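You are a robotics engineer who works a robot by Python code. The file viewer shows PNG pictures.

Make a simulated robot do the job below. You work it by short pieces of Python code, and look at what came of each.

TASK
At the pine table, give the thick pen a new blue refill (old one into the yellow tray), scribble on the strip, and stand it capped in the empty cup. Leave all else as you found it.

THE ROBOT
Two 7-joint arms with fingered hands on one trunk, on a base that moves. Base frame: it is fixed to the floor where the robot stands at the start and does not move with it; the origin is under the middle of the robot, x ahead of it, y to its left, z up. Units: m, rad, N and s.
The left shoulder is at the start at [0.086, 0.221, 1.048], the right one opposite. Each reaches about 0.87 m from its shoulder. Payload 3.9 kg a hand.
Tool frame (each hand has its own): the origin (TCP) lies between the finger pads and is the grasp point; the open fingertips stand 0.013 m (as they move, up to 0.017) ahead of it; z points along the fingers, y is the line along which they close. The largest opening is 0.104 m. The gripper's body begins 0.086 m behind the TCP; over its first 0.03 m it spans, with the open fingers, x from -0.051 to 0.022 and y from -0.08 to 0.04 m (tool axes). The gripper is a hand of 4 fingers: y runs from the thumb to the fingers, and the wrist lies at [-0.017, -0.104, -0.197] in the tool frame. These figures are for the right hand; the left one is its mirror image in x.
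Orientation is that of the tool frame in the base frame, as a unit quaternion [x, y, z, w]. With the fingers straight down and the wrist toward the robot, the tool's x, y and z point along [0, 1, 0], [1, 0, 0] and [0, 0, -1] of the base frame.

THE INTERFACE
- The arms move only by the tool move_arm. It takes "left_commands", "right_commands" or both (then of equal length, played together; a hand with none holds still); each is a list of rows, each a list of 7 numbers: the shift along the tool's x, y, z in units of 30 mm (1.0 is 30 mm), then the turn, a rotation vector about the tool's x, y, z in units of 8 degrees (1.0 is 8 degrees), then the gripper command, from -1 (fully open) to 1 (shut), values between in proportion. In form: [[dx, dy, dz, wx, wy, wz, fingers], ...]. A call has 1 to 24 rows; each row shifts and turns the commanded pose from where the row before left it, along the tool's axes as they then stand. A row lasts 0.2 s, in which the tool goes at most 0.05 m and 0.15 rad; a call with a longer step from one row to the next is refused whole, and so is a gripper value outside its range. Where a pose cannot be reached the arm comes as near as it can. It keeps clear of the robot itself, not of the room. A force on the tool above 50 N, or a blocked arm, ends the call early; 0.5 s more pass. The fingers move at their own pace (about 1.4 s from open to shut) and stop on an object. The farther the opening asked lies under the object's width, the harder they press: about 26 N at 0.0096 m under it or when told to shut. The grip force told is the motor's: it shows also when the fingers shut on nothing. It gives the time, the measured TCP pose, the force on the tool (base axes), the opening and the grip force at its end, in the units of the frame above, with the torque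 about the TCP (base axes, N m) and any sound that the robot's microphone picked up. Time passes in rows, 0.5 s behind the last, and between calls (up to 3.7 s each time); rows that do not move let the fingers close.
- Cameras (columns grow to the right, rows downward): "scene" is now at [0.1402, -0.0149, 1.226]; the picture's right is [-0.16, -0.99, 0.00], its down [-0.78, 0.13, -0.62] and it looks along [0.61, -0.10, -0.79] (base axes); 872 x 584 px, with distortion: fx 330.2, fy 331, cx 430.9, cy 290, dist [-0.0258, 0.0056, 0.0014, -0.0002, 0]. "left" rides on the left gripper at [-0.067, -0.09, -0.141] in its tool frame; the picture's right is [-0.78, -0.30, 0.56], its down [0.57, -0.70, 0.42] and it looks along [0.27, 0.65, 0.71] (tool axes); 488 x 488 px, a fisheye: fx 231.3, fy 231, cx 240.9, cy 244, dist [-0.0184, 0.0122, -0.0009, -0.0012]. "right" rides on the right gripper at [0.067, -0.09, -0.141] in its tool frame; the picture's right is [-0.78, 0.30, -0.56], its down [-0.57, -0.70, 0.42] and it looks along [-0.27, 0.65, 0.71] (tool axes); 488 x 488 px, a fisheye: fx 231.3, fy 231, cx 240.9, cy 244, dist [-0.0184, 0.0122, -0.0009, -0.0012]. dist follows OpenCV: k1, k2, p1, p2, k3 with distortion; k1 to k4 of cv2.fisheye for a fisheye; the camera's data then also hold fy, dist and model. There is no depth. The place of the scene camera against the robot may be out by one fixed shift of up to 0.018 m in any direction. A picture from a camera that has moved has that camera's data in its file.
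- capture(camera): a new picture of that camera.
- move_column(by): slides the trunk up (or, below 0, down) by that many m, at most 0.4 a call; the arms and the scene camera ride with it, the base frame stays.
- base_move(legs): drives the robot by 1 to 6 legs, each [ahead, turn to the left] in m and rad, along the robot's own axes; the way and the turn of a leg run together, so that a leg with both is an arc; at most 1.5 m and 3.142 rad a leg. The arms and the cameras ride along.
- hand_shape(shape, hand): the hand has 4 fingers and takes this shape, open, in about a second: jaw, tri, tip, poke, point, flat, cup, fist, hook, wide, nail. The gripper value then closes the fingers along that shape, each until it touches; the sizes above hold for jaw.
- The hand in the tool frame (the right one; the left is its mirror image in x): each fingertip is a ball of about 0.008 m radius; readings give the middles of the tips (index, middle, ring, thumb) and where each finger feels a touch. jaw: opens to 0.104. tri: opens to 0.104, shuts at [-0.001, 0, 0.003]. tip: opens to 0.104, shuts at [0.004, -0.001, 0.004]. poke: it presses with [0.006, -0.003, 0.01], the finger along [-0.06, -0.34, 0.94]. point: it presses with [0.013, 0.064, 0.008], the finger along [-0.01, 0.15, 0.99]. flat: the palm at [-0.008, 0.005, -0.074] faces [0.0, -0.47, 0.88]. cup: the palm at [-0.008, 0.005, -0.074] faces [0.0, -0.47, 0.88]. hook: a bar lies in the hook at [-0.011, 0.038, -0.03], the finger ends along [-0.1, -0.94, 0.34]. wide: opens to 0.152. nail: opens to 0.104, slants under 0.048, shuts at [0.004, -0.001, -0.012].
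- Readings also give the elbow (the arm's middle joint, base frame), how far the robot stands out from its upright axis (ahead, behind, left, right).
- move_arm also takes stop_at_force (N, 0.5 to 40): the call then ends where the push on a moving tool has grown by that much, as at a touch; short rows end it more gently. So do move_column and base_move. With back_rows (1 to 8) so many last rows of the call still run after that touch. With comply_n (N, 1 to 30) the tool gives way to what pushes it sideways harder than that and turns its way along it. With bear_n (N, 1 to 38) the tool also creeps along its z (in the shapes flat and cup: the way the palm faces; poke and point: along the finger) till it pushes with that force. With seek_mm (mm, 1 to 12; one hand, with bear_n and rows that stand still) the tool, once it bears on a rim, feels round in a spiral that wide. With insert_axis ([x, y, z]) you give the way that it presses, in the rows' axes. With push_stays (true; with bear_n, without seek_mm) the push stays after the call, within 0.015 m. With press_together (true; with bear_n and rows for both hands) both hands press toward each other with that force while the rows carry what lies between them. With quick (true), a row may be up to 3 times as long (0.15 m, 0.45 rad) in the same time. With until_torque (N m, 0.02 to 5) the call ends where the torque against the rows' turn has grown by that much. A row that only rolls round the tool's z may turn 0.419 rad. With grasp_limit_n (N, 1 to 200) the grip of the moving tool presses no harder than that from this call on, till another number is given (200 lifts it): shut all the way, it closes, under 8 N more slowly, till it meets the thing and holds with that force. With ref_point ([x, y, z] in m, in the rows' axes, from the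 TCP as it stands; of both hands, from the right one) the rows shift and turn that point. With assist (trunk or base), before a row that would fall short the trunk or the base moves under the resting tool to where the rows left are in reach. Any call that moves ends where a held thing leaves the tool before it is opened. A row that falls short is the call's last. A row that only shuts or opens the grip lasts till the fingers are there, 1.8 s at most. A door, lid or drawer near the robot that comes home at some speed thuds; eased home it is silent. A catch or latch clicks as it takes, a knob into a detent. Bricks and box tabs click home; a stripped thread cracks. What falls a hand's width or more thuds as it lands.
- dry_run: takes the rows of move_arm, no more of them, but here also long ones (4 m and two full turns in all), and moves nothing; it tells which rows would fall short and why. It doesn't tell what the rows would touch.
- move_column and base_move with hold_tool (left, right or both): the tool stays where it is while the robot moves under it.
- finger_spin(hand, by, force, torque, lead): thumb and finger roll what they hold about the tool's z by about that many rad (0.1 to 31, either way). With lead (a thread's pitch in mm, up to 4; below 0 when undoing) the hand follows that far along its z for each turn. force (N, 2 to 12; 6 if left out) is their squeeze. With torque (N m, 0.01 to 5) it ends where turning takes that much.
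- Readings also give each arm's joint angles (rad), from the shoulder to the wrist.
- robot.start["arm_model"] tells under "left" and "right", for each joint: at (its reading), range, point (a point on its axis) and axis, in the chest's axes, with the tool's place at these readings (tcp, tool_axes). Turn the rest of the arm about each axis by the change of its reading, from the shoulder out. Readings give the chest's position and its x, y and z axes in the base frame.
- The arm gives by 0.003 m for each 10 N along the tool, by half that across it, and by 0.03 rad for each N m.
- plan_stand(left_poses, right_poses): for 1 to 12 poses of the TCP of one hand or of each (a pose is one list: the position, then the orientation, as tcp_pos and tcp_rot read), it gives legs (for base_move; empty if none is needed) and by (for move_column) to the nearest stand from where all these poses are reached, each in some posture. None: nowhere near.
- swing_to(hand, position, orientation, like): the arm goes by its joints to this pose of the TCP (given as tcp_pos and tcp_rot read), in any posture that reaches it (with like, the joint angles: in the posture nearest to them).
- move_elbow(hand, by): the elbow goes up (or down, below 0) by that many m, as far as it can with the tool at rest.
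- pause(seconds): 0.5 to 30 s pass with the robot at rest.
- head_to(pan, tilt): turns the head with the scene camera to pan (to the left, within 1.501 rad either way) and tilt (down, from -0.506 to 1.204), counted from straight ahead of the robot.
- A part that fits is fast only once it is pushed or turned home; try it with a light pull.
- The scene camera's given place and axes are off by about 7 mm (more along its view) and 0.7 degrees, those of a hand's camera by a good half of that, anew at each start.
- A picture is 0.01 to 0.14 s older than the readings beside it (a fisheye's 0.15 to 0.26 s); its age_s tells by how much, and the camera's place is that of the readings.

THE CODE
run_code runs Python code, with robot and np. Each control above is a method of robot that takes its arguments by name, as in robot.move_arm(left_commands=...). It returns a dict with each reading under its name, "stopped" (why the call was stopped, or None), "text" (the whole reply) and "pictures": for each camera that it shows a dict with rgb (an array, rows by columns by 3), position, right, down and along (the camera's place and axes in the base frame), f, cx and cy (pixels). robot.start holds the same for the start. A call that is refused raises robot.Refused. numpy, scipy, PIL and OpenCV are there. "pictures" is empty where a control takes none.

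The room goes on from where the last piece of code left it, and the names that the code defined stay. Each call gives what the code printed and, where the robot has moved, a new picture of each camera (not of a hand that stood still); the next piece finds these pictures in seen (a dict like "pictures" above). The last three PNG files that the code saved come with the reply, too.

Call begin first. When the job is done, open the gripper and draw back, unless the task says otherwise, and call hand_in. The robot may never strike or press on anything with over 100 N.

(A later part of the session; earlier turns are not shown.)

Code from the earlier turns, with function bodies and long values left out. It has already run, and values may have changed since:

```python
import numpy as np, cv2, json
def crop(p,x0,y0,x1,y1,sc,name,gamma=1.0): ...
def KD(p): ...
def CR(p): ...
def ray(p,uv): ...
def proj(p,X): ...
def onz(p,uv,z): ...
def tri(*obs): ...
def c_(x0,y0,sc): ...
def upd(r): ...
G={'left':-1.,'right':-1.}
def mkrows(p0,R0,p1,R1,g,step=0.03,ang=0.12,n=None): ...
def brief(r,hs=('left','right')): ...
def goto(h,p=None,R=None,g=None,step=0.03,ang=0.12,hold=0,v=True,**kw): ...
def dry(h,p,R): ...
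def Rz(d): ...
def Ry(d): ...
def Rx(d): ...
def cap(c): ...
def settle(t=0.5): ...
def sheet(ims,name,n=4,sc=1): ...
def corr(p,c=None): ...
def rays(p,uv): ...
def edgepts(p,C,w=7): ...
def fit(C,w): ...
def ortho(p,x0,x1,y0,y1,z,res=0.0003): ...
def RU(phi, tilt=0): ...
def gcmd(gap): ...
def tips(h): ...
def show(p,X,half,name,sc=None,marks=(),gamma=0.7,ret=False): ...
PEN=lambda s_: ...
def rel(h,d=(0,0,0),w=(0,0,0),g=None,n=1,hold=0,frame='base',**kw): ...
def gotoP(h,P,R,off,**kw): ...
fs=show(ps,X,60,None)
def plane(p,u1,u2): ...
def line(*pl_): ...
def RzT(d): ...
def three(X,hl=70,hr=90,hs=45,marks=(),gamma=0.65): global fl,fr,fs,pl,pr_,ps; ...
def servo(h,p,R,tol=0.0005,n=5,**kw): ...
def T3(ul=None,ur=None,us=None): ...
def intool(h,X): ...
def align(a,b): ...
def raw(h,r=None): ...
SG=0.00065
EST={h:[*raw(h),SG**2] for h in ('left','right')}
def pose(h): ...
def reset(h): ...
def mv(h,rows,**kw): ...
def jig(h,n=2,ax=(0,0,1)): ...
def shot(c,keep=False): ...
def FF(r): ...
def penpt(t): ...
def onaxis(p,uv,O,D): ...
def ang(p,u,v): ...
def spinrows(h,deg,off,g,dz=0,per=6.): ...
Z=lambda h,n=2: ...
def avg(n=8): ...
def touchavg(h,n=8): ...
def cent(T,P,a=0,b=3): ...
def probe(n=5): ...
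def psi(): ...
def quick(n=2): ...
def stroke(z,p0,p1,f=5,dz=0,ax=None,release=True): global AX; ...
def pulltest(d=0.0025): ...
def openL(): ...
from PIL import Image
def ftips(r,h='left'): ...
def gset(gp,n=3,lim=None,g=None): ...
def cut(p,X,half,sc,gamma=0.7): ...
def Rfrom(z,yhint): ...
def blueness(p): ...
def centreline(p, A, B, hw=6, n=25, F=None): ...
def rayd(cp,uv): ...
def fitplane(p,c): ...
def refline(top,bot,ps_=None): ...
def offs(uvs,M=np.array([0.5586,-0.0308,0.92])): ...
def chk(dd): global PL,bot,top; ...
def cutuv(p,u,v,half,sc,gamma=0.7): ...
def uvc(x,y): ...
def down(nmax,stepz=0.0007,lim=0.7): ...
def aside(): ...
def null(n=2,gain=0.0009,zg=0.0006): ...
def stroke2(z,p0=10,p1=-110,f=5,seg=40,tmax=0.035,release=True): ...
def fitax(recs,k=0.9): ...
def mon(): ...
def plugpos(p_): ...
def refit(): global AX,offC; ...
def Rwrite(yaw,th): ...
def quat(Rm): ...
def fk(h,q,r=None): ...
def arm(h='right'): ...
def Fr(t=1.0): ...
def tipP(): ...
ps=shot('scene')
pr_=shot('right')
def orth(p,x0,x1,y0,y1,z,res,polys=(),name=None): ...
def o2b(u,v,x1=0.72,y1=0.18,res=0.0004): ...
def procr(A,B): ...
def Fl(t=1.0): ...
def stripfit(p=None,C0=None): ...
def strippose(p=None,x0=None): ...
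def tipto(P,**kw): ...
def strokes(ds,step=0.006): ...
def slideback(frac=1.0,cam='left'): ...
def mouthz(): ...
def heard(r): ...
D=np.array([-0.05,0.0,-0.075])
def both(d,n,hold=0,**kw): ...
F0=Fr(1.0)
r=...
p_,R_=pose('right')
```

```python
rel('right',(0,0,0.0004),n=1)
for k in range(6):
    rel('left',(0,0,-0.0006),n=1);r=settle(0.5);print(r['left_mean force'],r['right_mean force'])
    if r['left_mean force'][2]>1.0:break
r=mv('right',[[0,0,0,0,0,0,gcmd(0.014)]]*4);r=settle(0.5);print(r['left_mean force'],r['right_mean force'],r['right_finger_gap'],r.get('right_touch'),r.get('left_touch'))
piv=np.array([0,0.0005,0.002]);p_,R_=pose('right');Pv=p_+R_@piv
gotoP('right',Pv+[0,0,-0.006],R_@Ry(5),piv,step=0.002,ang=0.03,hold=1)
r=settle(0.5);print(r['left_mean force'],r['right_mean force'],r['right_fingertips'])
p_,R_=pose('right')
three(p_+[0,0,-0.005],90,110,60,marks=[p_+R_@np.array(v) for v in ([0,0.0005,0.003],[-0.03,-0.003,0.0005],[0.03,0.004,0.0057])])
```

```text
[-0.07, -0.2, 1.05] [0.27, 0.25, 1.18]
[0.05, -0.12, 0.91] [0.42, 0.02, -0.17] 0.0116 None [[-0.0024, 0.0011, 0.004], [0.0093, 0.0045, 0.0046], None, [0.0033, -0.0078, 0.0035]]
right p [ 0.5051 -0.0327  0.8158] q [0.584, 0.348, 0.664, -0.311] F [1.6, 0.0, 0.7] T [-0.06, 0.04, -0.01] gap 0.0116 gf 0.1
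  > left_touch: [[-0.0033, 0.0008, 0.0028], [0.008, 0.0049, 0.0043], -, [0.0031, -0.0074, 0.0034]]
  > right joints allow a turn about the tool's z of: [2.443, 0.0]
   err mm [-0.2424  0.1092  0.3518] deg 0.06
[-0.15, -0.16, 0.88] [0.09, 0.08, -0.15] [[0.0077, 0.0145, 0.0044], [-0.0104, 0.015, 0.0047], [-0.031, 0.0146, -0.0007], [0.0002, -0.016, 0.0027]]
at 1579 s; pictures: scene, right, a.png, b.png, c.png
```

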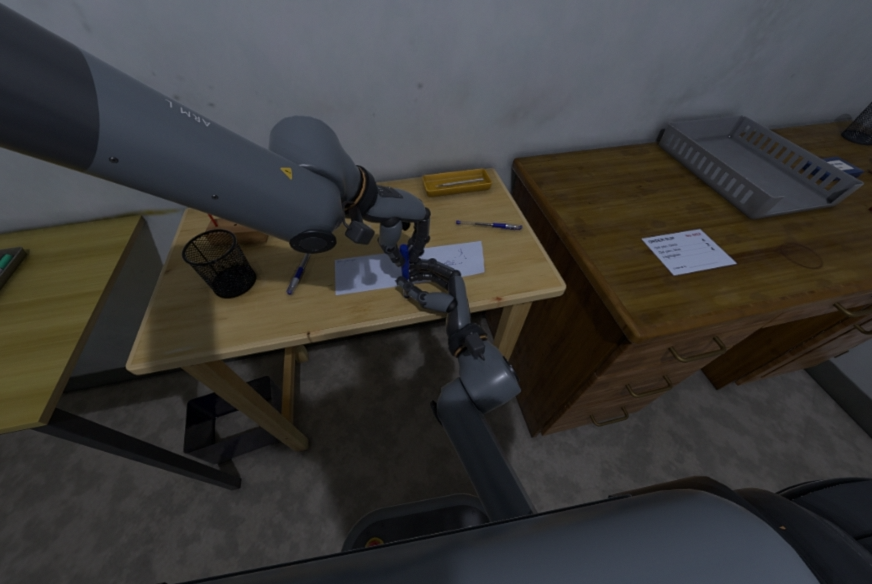

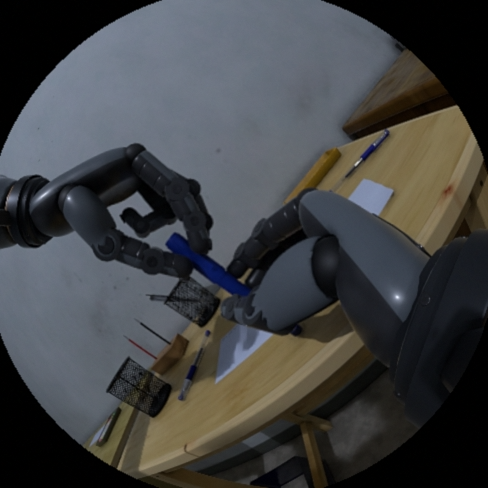

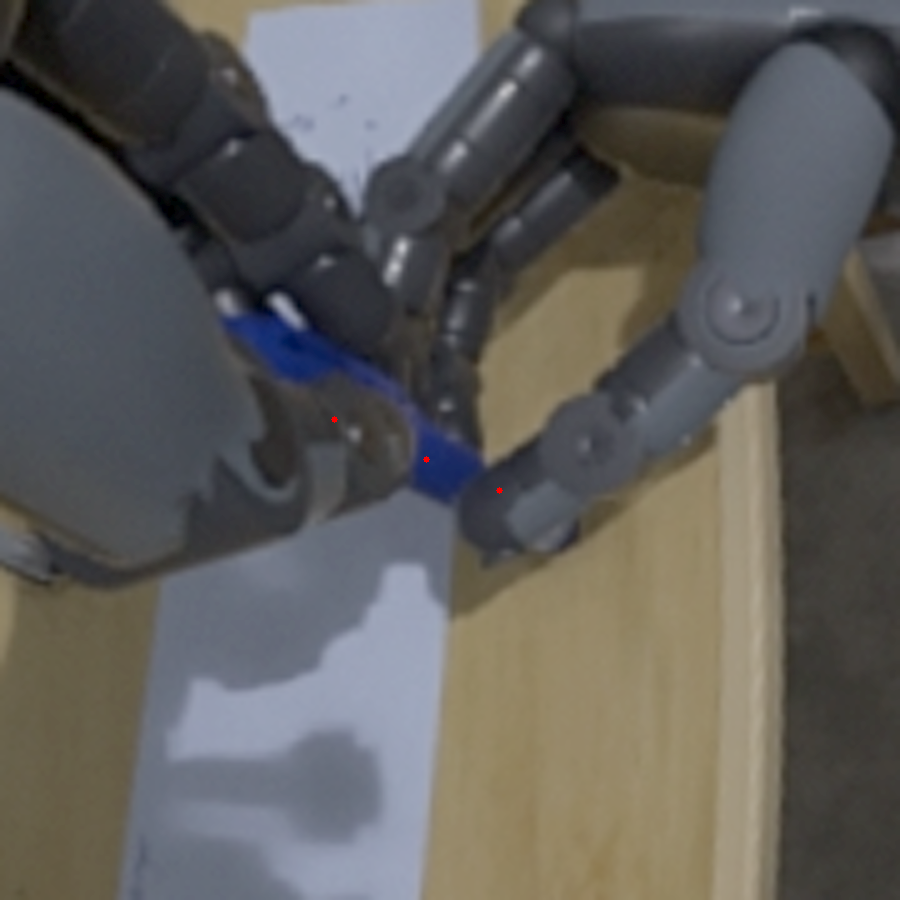

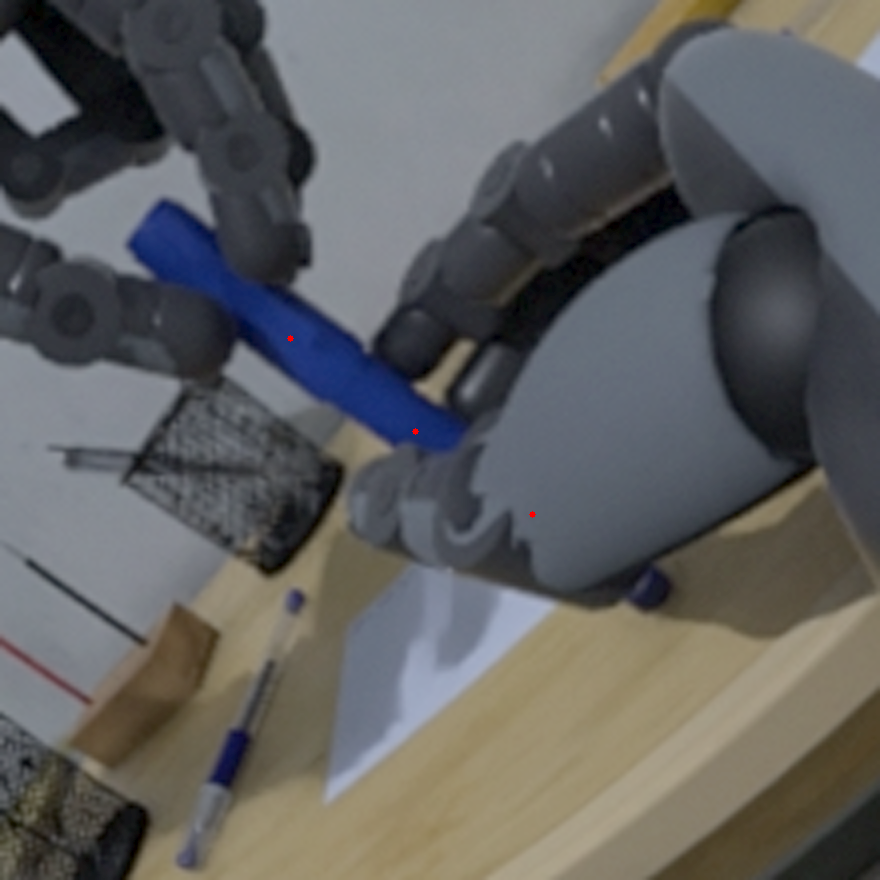

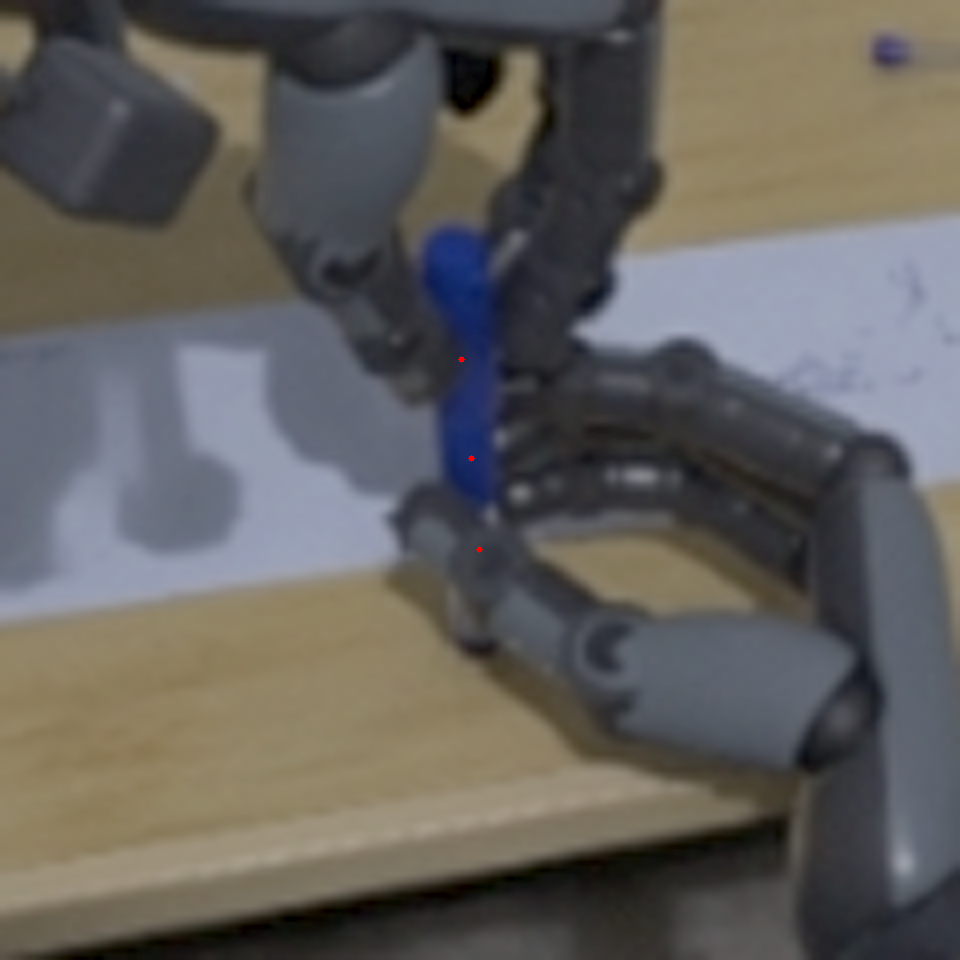

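```python
r=mv('right',[[0,0,0,0,0,0,1]]*6,grasp_limit_n=10);r=settle(0.5);print(r['left_mean force'],r['right_mean force'],r['right_finger_gap'],r.get('right_touch'),r.get('left_touch'))
gset(0,n=2,lim=11,g=1)
pc0=shot('right')
for k in range(10):
    r=rel('left',(0,0,-0.001),n=1);h_=heard(r)
    r=settle(0.5);h_+=heard(r);F=np.array(r['left_mean force']);print(pose('left')[0].round(4),F,r['right_mean force'],h_,(np.array(r['left_fingertips'])[[0,1,3]]*1000).round(1).tolist())
    if h_ or F[2]>9.5:break
pc1=shot('right');print(r['text'])
Image.fromarray(np.hstack([cutuv(q,205,262,50,9) for q in (pc0,pc1)])).save('a.png')
```

```text
[-0.48, -0.34, 0.23] [-0.13, 0.31, 0.11] 0.0036 [[0.0076, 0.0066, 0.0054], [-0.0112, 0.0051, 0.0029], [-0.0295, 0.0027, 0.0021], [-0.0012, -0.0059, 0.0044]] [[-0.0033, 0.0018, 0.0027], [0.0087, 0.0052, 0.0044], None, [0.0027, -0.0083, 0.002]]
g 1 gap 0.0041 gf 8.1 ['left_mean force: [-0.08, -0.32, 0.5]', 'left_fingertips: [[-0.0071, 0.0074, 0.0035], [0.0109, 0.0101, 0.0046], [0.0304, -0.0053, -0.064], [-0.0004, -0.0131, 0.0027]]', 'left_touch: [[-0.003, 0.0018, 0.0037], [0.0086, 0.0052, 0.0039], -, [0.0032, -0.007, 0.0023]]']
[ 0.5028 -0.0345  0.8624] [-0.1   0.12  2.5 ] [0.81, 0.11, 0.29] [] [[-6.8, 6.6, 2.3], [10.9, 10.1, 4.6], [-0.6, -11.7, 2.9]]
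[ 0.5029 -0.0347  0.8615] [-0.29 -0.24  4.46] [0.56, 0.18, -0.35] [] [[-6.8, 6.6, 2.3], [10.9, 10.1, 4.6], [-0.6, -11.7, 2.9]]
[ 0.5029 -0.0349  0.8607] [-0.45 -0.24  4.67] [0.67, -0.06, 0.15] [] [[-6.8, 6.6, 2.3], [10.9, 10.1, 4.6], [-0.6, -11.7, 2.9]]
[ 0.5028 -0.0349  0.8602] [-0.4  -0.39  6.81] [0.59, 0.28, 0.3] [] [[-7.5, 5.6, 3.1], [10.9, 9.8, 3.4], [-0.6, -11.7, 2.9]]
[ 0.5027 -0.0351  0.8597] [ 0.22 -0.29  7.81] [0.32, -0.17, -0.07] [] [[-6.9, 6.6, 3.3], [11.4, 9.6, 3.2], [-0.6, -11.7, 2.9]]
[ 0.5025 -0.0353  0.859 ] [-0.43  0.34  8.3 ] [0.54, -0.98, 0.14] [] [[-6.5, 8.0, 4.1], [11.4, 9.6, 3.2], [-0.6, -11.7, 2.9]]
[ 0.5023 -0.0353  0.8582] [-1.28  0.06  9.56] [1.49, -0.12, 0.11] ['heard: snap'] [[-6.7, 5.8, 3.4], [11.4, 9.6, 3.2], [-0.6, -11.7, 2.9]]
time: 1588.9
left_tcp_pos: [0.5018, -0.0348, 0.8592]
left_tcp_rot: [0.966, 0.259, 0.002, 0.003]
left_contact_force: [-1.3, 0.3, 8.6]
left_mean force: [-1.28, 0.06, 9.56]
left_torque: [0.04, -0.03, 0.02]
left_finger_gap: 0.0055
left_grip_force: 11.4
left_shape: tri
left_fingertips: [[-0.0067, 0.0058, 0.0034], [0.0114, 0.0096, 0.0032], [0.0304, -0.0053, -0.064], [-0.0006, -0.0117, 0.0029]]
left_touch: [[-0.0029, 0.0019, 0.0033], [0.0089, 0.0054, 0.003], -, [0.0019, -0.0062, 0.0022]]
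left_joint angles: [2.449, 0.702, -2.402, 2.138, 1.742, 0.005, 0.618]
left_elbow: [0.2742, 0.2427, 1.2908]
right_tcp_pos: [0.5057, -0.034, 0.8146]
right_tcp_rot: [0.584, 0.348, 0.664, -0.311]
right_contact_force: [1.0, 0.0, 0.3]
right_mean force: [1.49, -0.12, 0.11]
right_torque: [0.0, -0.02, 0.03]
right_finger_gap: 0.0036
right_grip_force: 10.0
right_shape: jaw
right_fingertips: [[0.0082, 0.0126, 0.0054], [-0.0115, 0.0115, 0.0036], [-0.0301, 0.0084, 0.0006], [-0.0004, -0.0117, 0.003]]
right_touch: [[0.008, 0.0065, 0.0044], [-0.0117, 0.0052, 0.0039], [-0.0301, 0.0018, 0.0019], [-0.0007, -0.0057, 0.0041]]
right_joint angles: [-0.449, -0.065, -0.483, 1.965, -0.609, 0.101, 1.929]
right_elbow: [-0.0278, -0.1867, 0.7693]
trunk travel left (down, up): [-0.494, 0.446]
robot x, y, heading: [0.0009, 0.0024, 0.004]
stands out: [0.559, 0.235, 0.313, 0.288]
chest position: [0.0009, 0.0008, 1.0417]
chest axes: [[1.0, 0.0026, 0.0007], [-0.0026, 1.0, -0.0001], [-0.0007, 0.0001, 1.0]]
head pan, tilt: [-0.164, 0.906]
at 1589 s; pictures: scene, right, left, a.png
```

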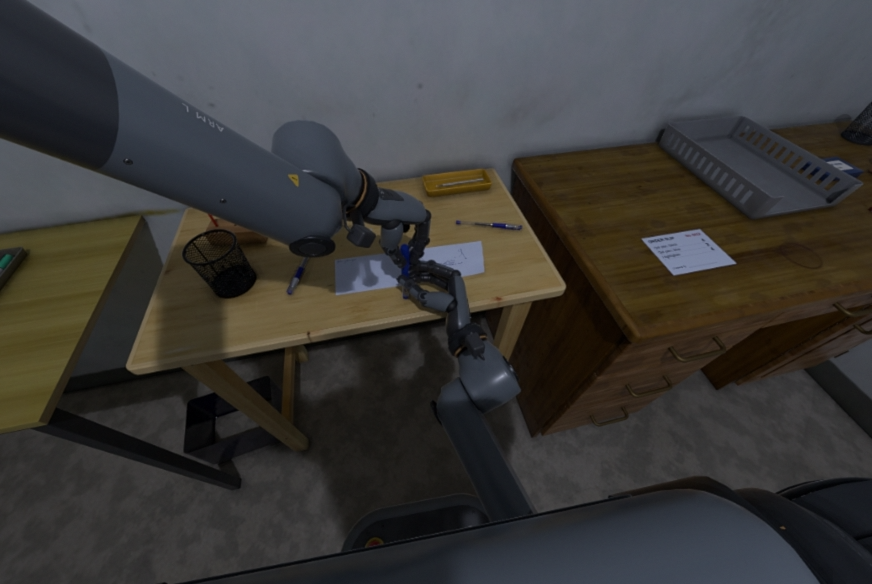

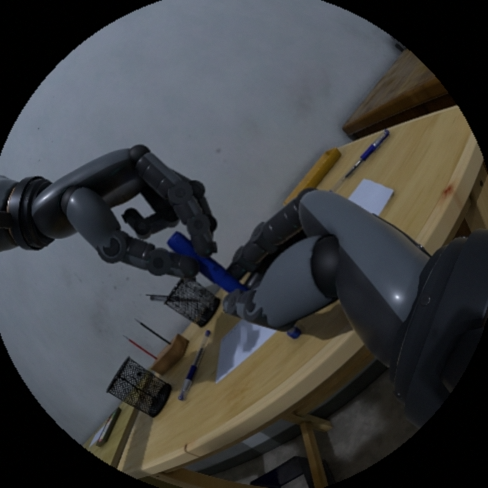

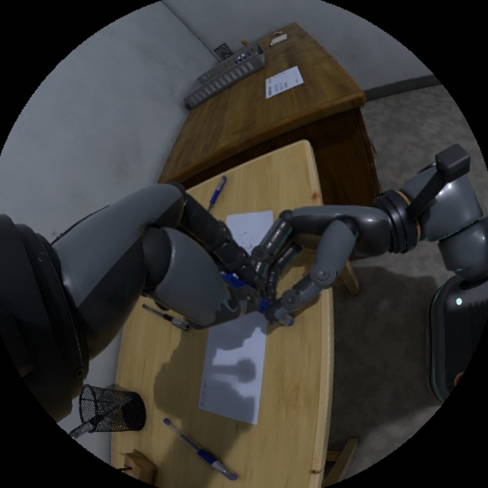

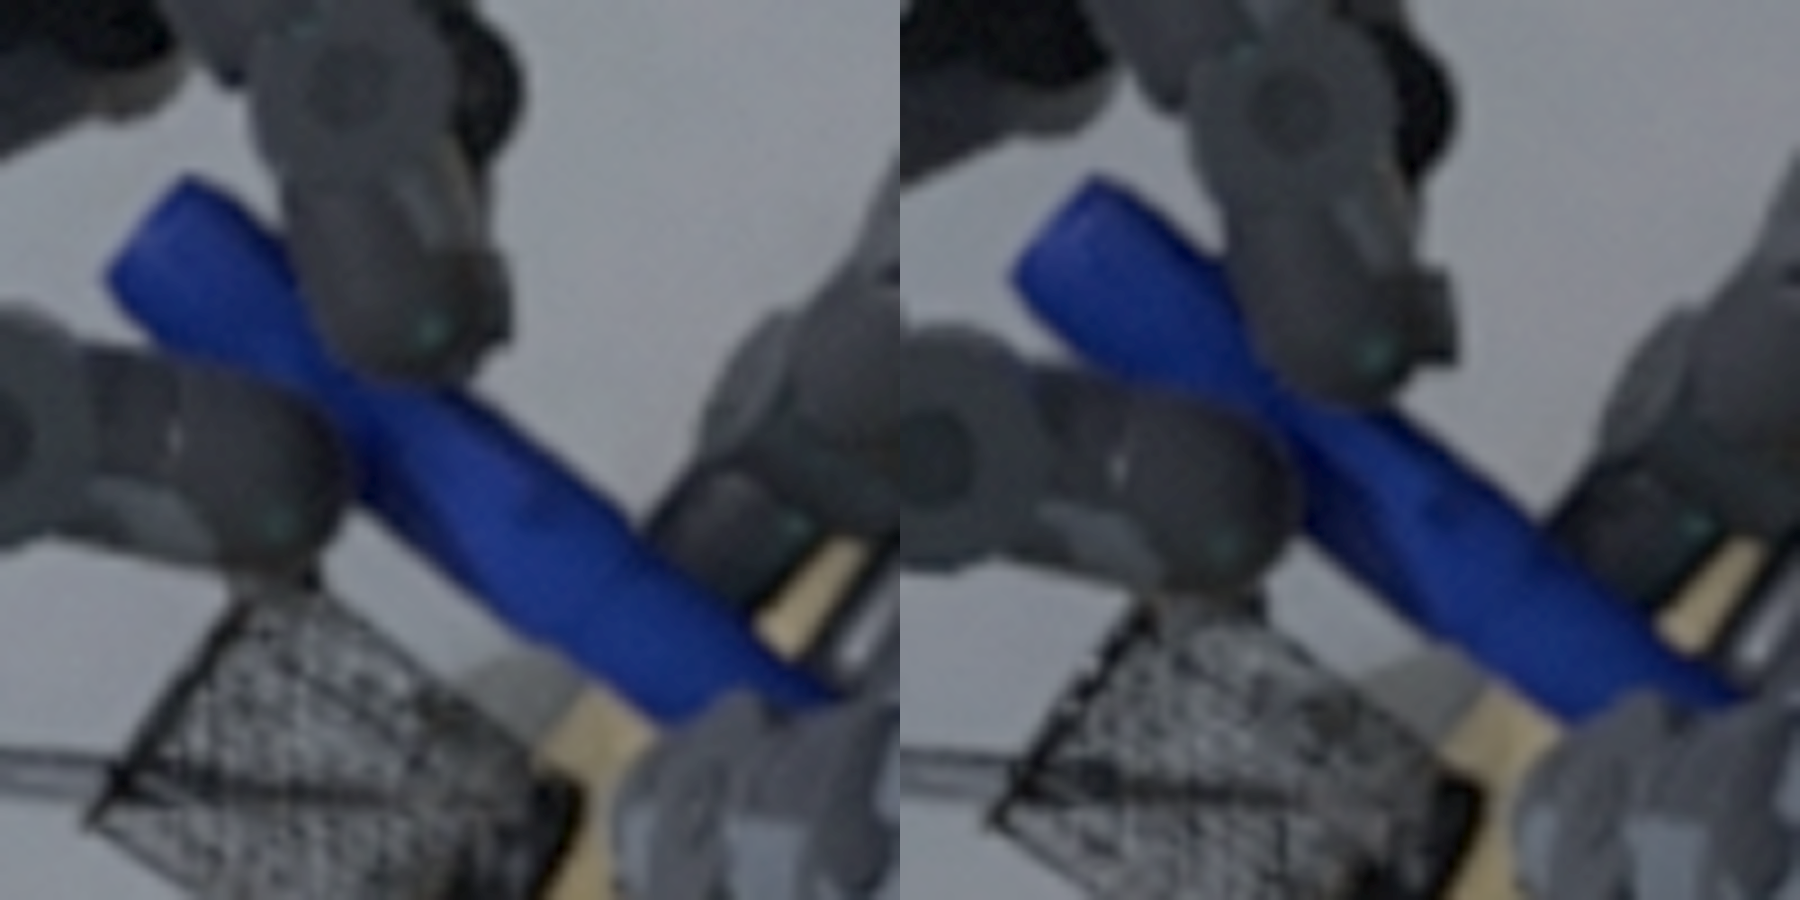

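```python
for k in range(14):
    r=rel('left',(0,0,0.0009),n=1);h_=heard(r)
    r=settle(0.5);h_+=heard(r);F=np.array(r['left_mean force']);print(pose('left')[0].round(4),F,r['right_mean force'],h_)
    if F[2]<-2.6 or h_:break
pc2=shot('right')
r=rel('left',(0,0,-0.0016),n=1);r=settle(0.5);print(r['left_mean force'],r['right_mean force'],r['left_touch'])
Image.fromarray(np.hstack([cutuv(q,205,262,50,9) for q in (pc1,pc2)])).save('a.png')
```

```text
[ 0.5023 -0.0351  0.8591] [-1.66  0.22  8.17] [1.36, -0.39, -0.05] []
[ 0.5022 -0.0351  0.8602] [-0.98 -0.19  5.96] [1.09, 0.19, 0.3] []
[ 0.5022 -0.035   0.8611] [-1.03 -0.03  5.16] [1.53, 0.23, -0.2] []
[ 0.5022 -0.0348  0.8617] [-0.9  -0.64  3.59] [1.11, 0.55, 0.85] []
[ 0.5022 -0.0347  0.8625] [-1.15  0.6   3.23] [1.46, -0.15, -0.17] []
[ 0.5022 -0.0345  0.8634] [-1.1   0.15  3.47] [0.91, 0.07, 0.17] []
[ 0.5022 -0.0345  0.864 ] [-1.   -0.01  1.89] [0.51, 0.0, -0.06] []
[ 0.5023 -0.0346  0.8646] [-1.51  0.35  0.66] [1.16, -0.07, -0.12] []
[ 0.5024 -0.0346  0.8653] [-1.01  0.21  0.24] [1.04, -0.22, 0.9] []
[ 0.5025 -0.0346  0.866 ] [-1.27  0.09  0.07] [0.7, 0.2, 1.02] []
[ 0.5026 -0.0345  0.8668] [-0.55  0.55 -1.46] [0.39, -0.24, 2.87] []
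[ 0.5028 -0.0345  0.8674] [-0.74  0.52 -1.86] [1.1, -0.9, 2.7] []
[ 0.5028 -0.0345  0.868 ] [-0.52  0.37 -4.42] [0.67, -0.34, 4.18] []
[-0.88, 0.5, -3.32] [0.43, -0.51, 3.07] [[-0.0034, 0.0018, 0.0028], [0.0087, 0.0047, 0.003], None, [0.0022, -0.0067, 0.0032]]
at 1602 s; pictures: scene, left, a.png
```

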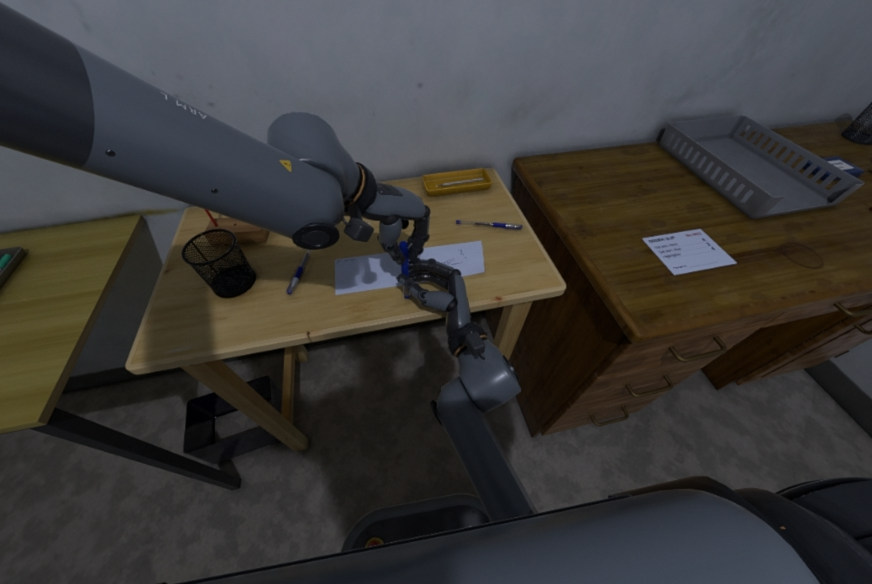

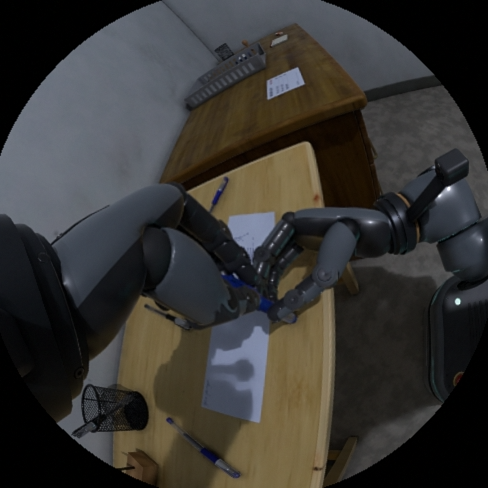

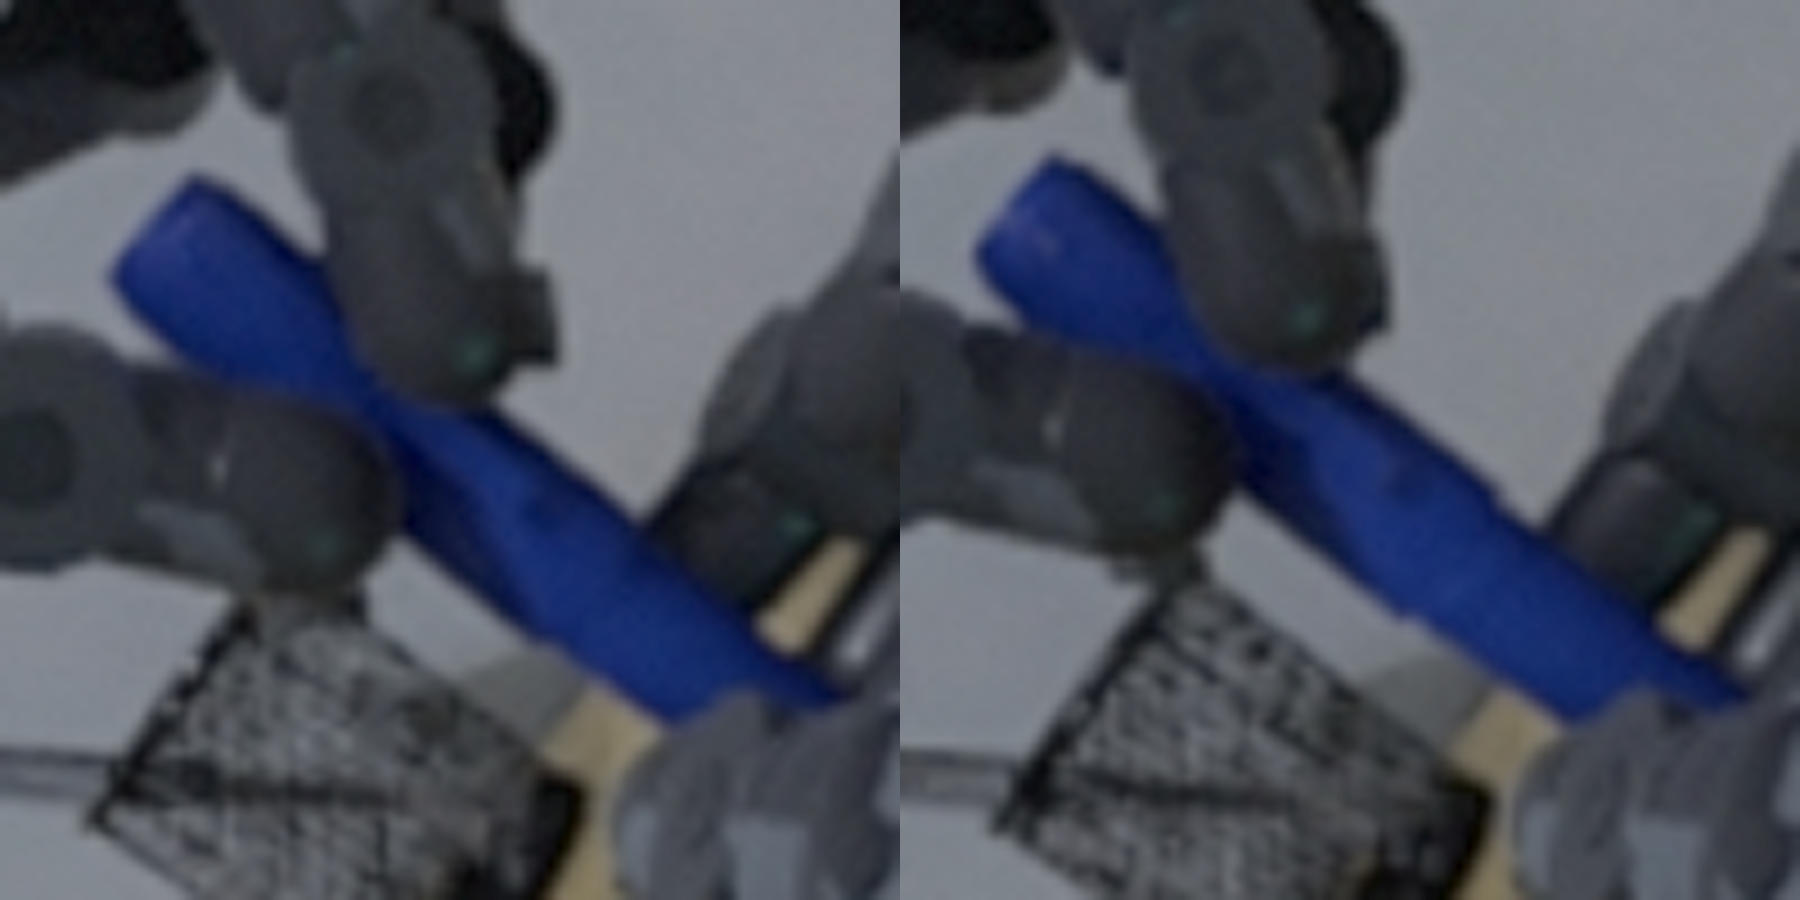

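```python
for k in range(6):
    r=rel('left',(0,0,-0.0009),n=1);r=settle(0.5);F=np.array(r['left_mean force']);print(pose('left')[0].round(4),F,r['right_mean force'])
    if F[2]>-0.4:break
gset(0.018,n=4,lim=6)
rel('left',(-0.0007,0,0.005),n=2,hold=1)
gset(0,n=5,lim=6,g=1)
r=settle(1);print(r['left_mean force'],r['right_mean force'])
T,P=touchavg('left',3)
three(np.array([0.585,0.30,0.80]),60,60,60)
Image.fromarray(cutuv(pr_,205,262,50,9)).save('a.png')
```

```text
[ 0.503  -0.0346  0.8653] [-0.78  0.63 -2.24] [1.11, -0.59, 2.1]
[ 0.503  -0.0347  0.8643] [-1.31  0.46 -1.35] [1.44, -0.34, 1.64]
[ 0.5028 -0.0349  0.8635] [-1.06  0.32  0.43] [0.93, -0.31, 0.72]
g 0.654 gap 0.0185 gf 0.0 ['left_mean force: [-0.13, 0.14, 0.33]', 'left_fingertips: [[-0.0082, 0.017, 0.0033], [0.0114, 0.0158, 0.002], [0.0304, -0.0074, -0.0537], [-0.0001, -0.0185, 0.0034]]']
g 1 gap 0.0082 gf 4.5 ['left_mean force: [-0.3, 0.42, 0.05]', 'left_fingertips: [[-0.007, 0.0065, 0.003], [0.0101, 0.0103, 0.0036], [0.0299, -0.007, -0.06], [0.0, -0.0147, 0.0019]]', 'left_touch: [[-0.0036, 0.0015, 0.0029], [0.0082, 0.0051, 0.0036], -, [0.0026, -0.0078, 0.0015]]']
[-0.75, 0.72, -0.25] [0.65, -0.62, 1.16]
touch [3 3 0 3] [[-4.1, 1.2, 2.7], [8.0, 5.2, 3.8], [0.0, 0.0, 0.0], [2.7, -7.8, 2.2]] 
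tips [[-7.4, 6.4, 2.8], [10.1, 10.3, 3.6], [29.6, -6.1, -60.8], [0.0, -14.7, 1.9]] F [-0.28  0.31  0.3 ] gap 0.0081 3.8
at 1612 s; pictures: scene, b.png, c.png, a.png
```

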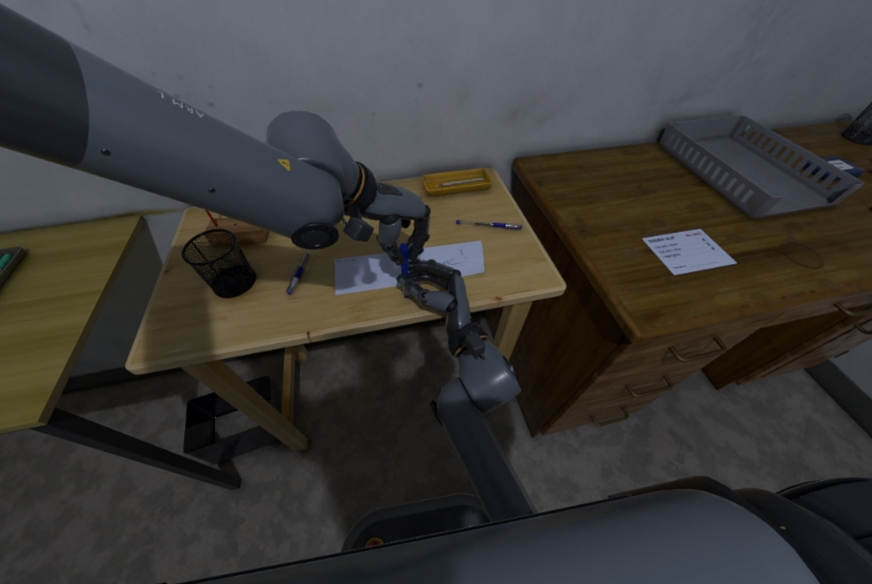

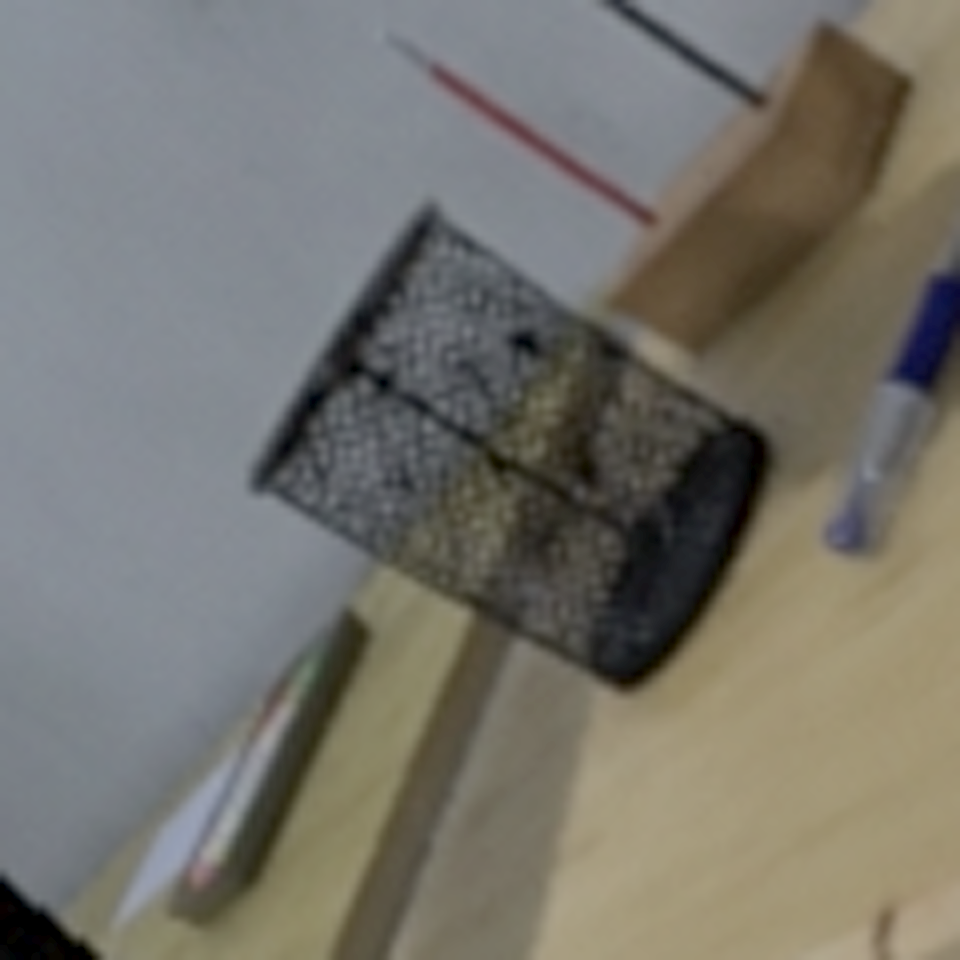

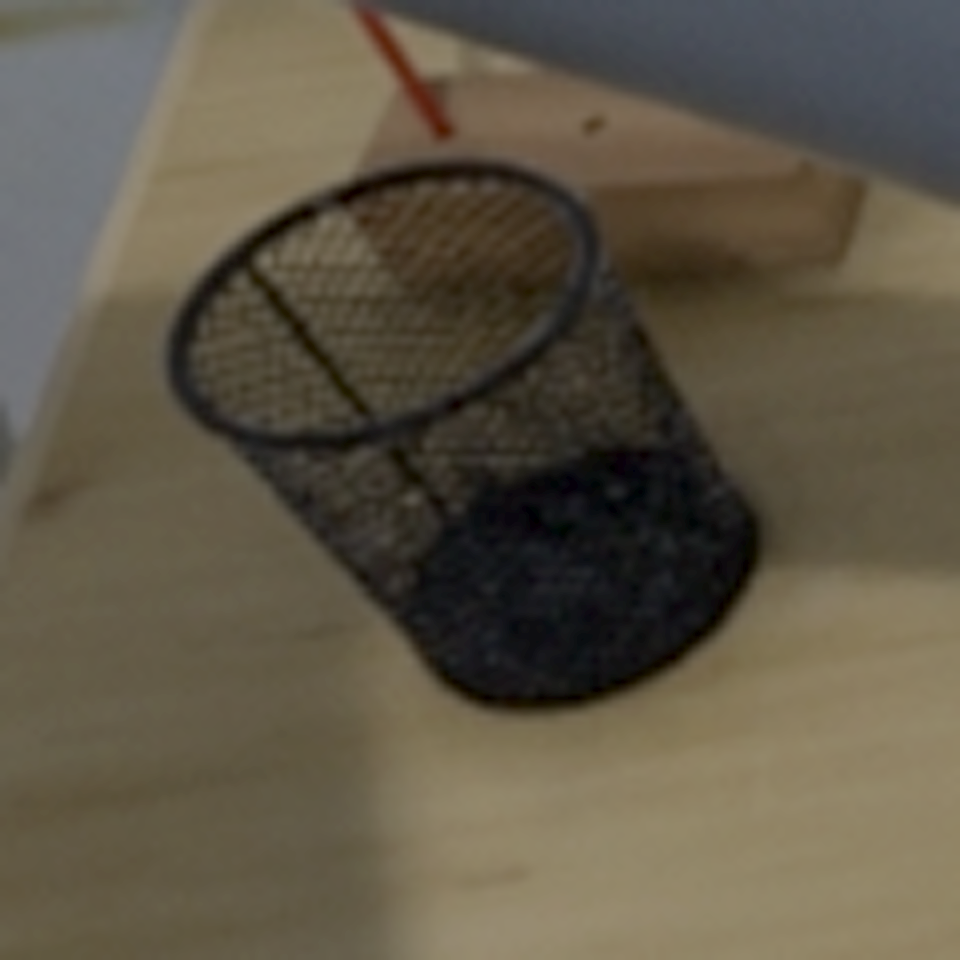

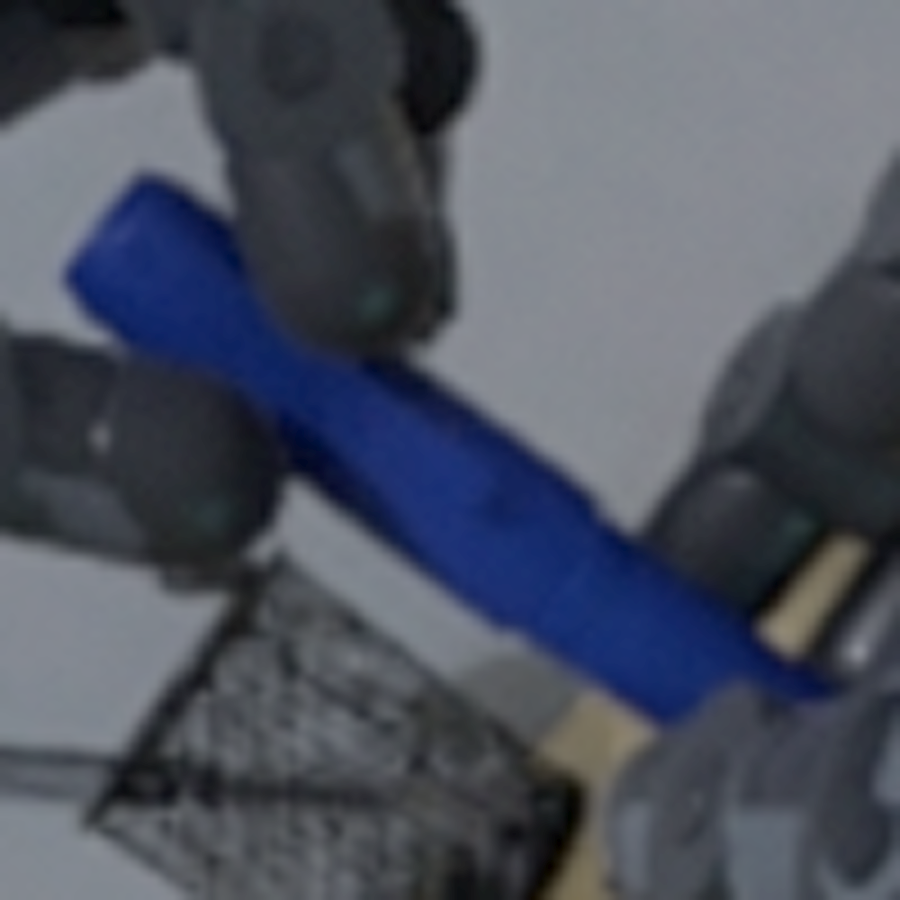

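```python
top,e=T3(None,(345,345),(385,305));bot,e2=T3(None,(690,555),(582,590));print('cup top',top.round(4),e,'bot',bot.round(4),e2)
rim=np.array([onz(corr(ps),fs(*u),top[2]) for u in [(178,365),(240,255),(350,187),(460,168),(560,195),(590,245),(545,335),(430,412),(310,443),(215,420)]])
A=np.c_[2*rim[:,:2],np.ones(len(rim))];sol=np.linalg.lstsq(A,(rim[:,:2]**2).sum(1),rcond=None)[0];cupC=sol[:2];cupR=np.sqrt(sol[2]+cupC@cupC);print(cupC,cupR)
gset(0,n=2,lim=7,g=1)
r=mv('right',[[0,0,0,0,0,0,gcmd(0.016)]]*3);r=settle(0.5);print(r['left_mean force'],r['right_mean force'],r.get('right_touch'),r.get('left_touch'))
r=mv('right',[[0,0,0,0,0,0,gcmd(0.03)]]*2)
rel('right',(0,0,-0.04),frame='tool',n=4)
rel('left',(0,0,0.02),n=3)
rel('right',(-0.01,-0.02,0.02),n=2,hold=1)
T,P=touchavg('left',2)
p_,R_=pose('left');X=p_+R_@np.array([0.003,0,0.055])
three(X,80,100,60)
```

```text
cup top [0.599  0.3034 0.8428] [0.1 0.1] bot [0.6009 0.3055 0.7448] [0.6 0.6]
[0.6015 0.3038] 0.042366540453602386
g 1 gap 0.0082 gf 5.2 ['left_mean force: [-0.18, 0.22, 0.35]', 'left_fingertips: [[-0.0067, 0.0066, 0.0026], [0.0109, 0.0097, 0.0034], [0.0302, -0.0055, -0.0623], [0.0, -0.0147, 0.0019]]', 'left_touch: [[-0.0032, 0.0009, 0.0033], [0.0088, 0.0056, 0.0037], -, [0.0038, -0.0079, 0.0017]]']
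[-0.23, -0.07, -0.08] [0.33, -0.19, 0.08] None [[-0.0027, 0.001, 0.0041], [0.0093, 0.0044, 0.0036], None, [0.0043, -0.008, 0.0027]]
touch [2 2 0 2] [[-3.4, 1.0, 3.3], [8.8, 5.1, 2.6], [0.0, 0.0, 0.0], [3.2, -7.2, 1.7]] 
tips [[-6.6, 5.9, 4.0], [10.9, 9.7, 3.4], [30.6, -4.5, -64.2], [0.1, -13.0, 1.9]] F [ 0.12  0.06 -0.25] gap 0.0073 7.3
at 1620 s; pictures: scene, right, left, a.png, b.png, c.png
```

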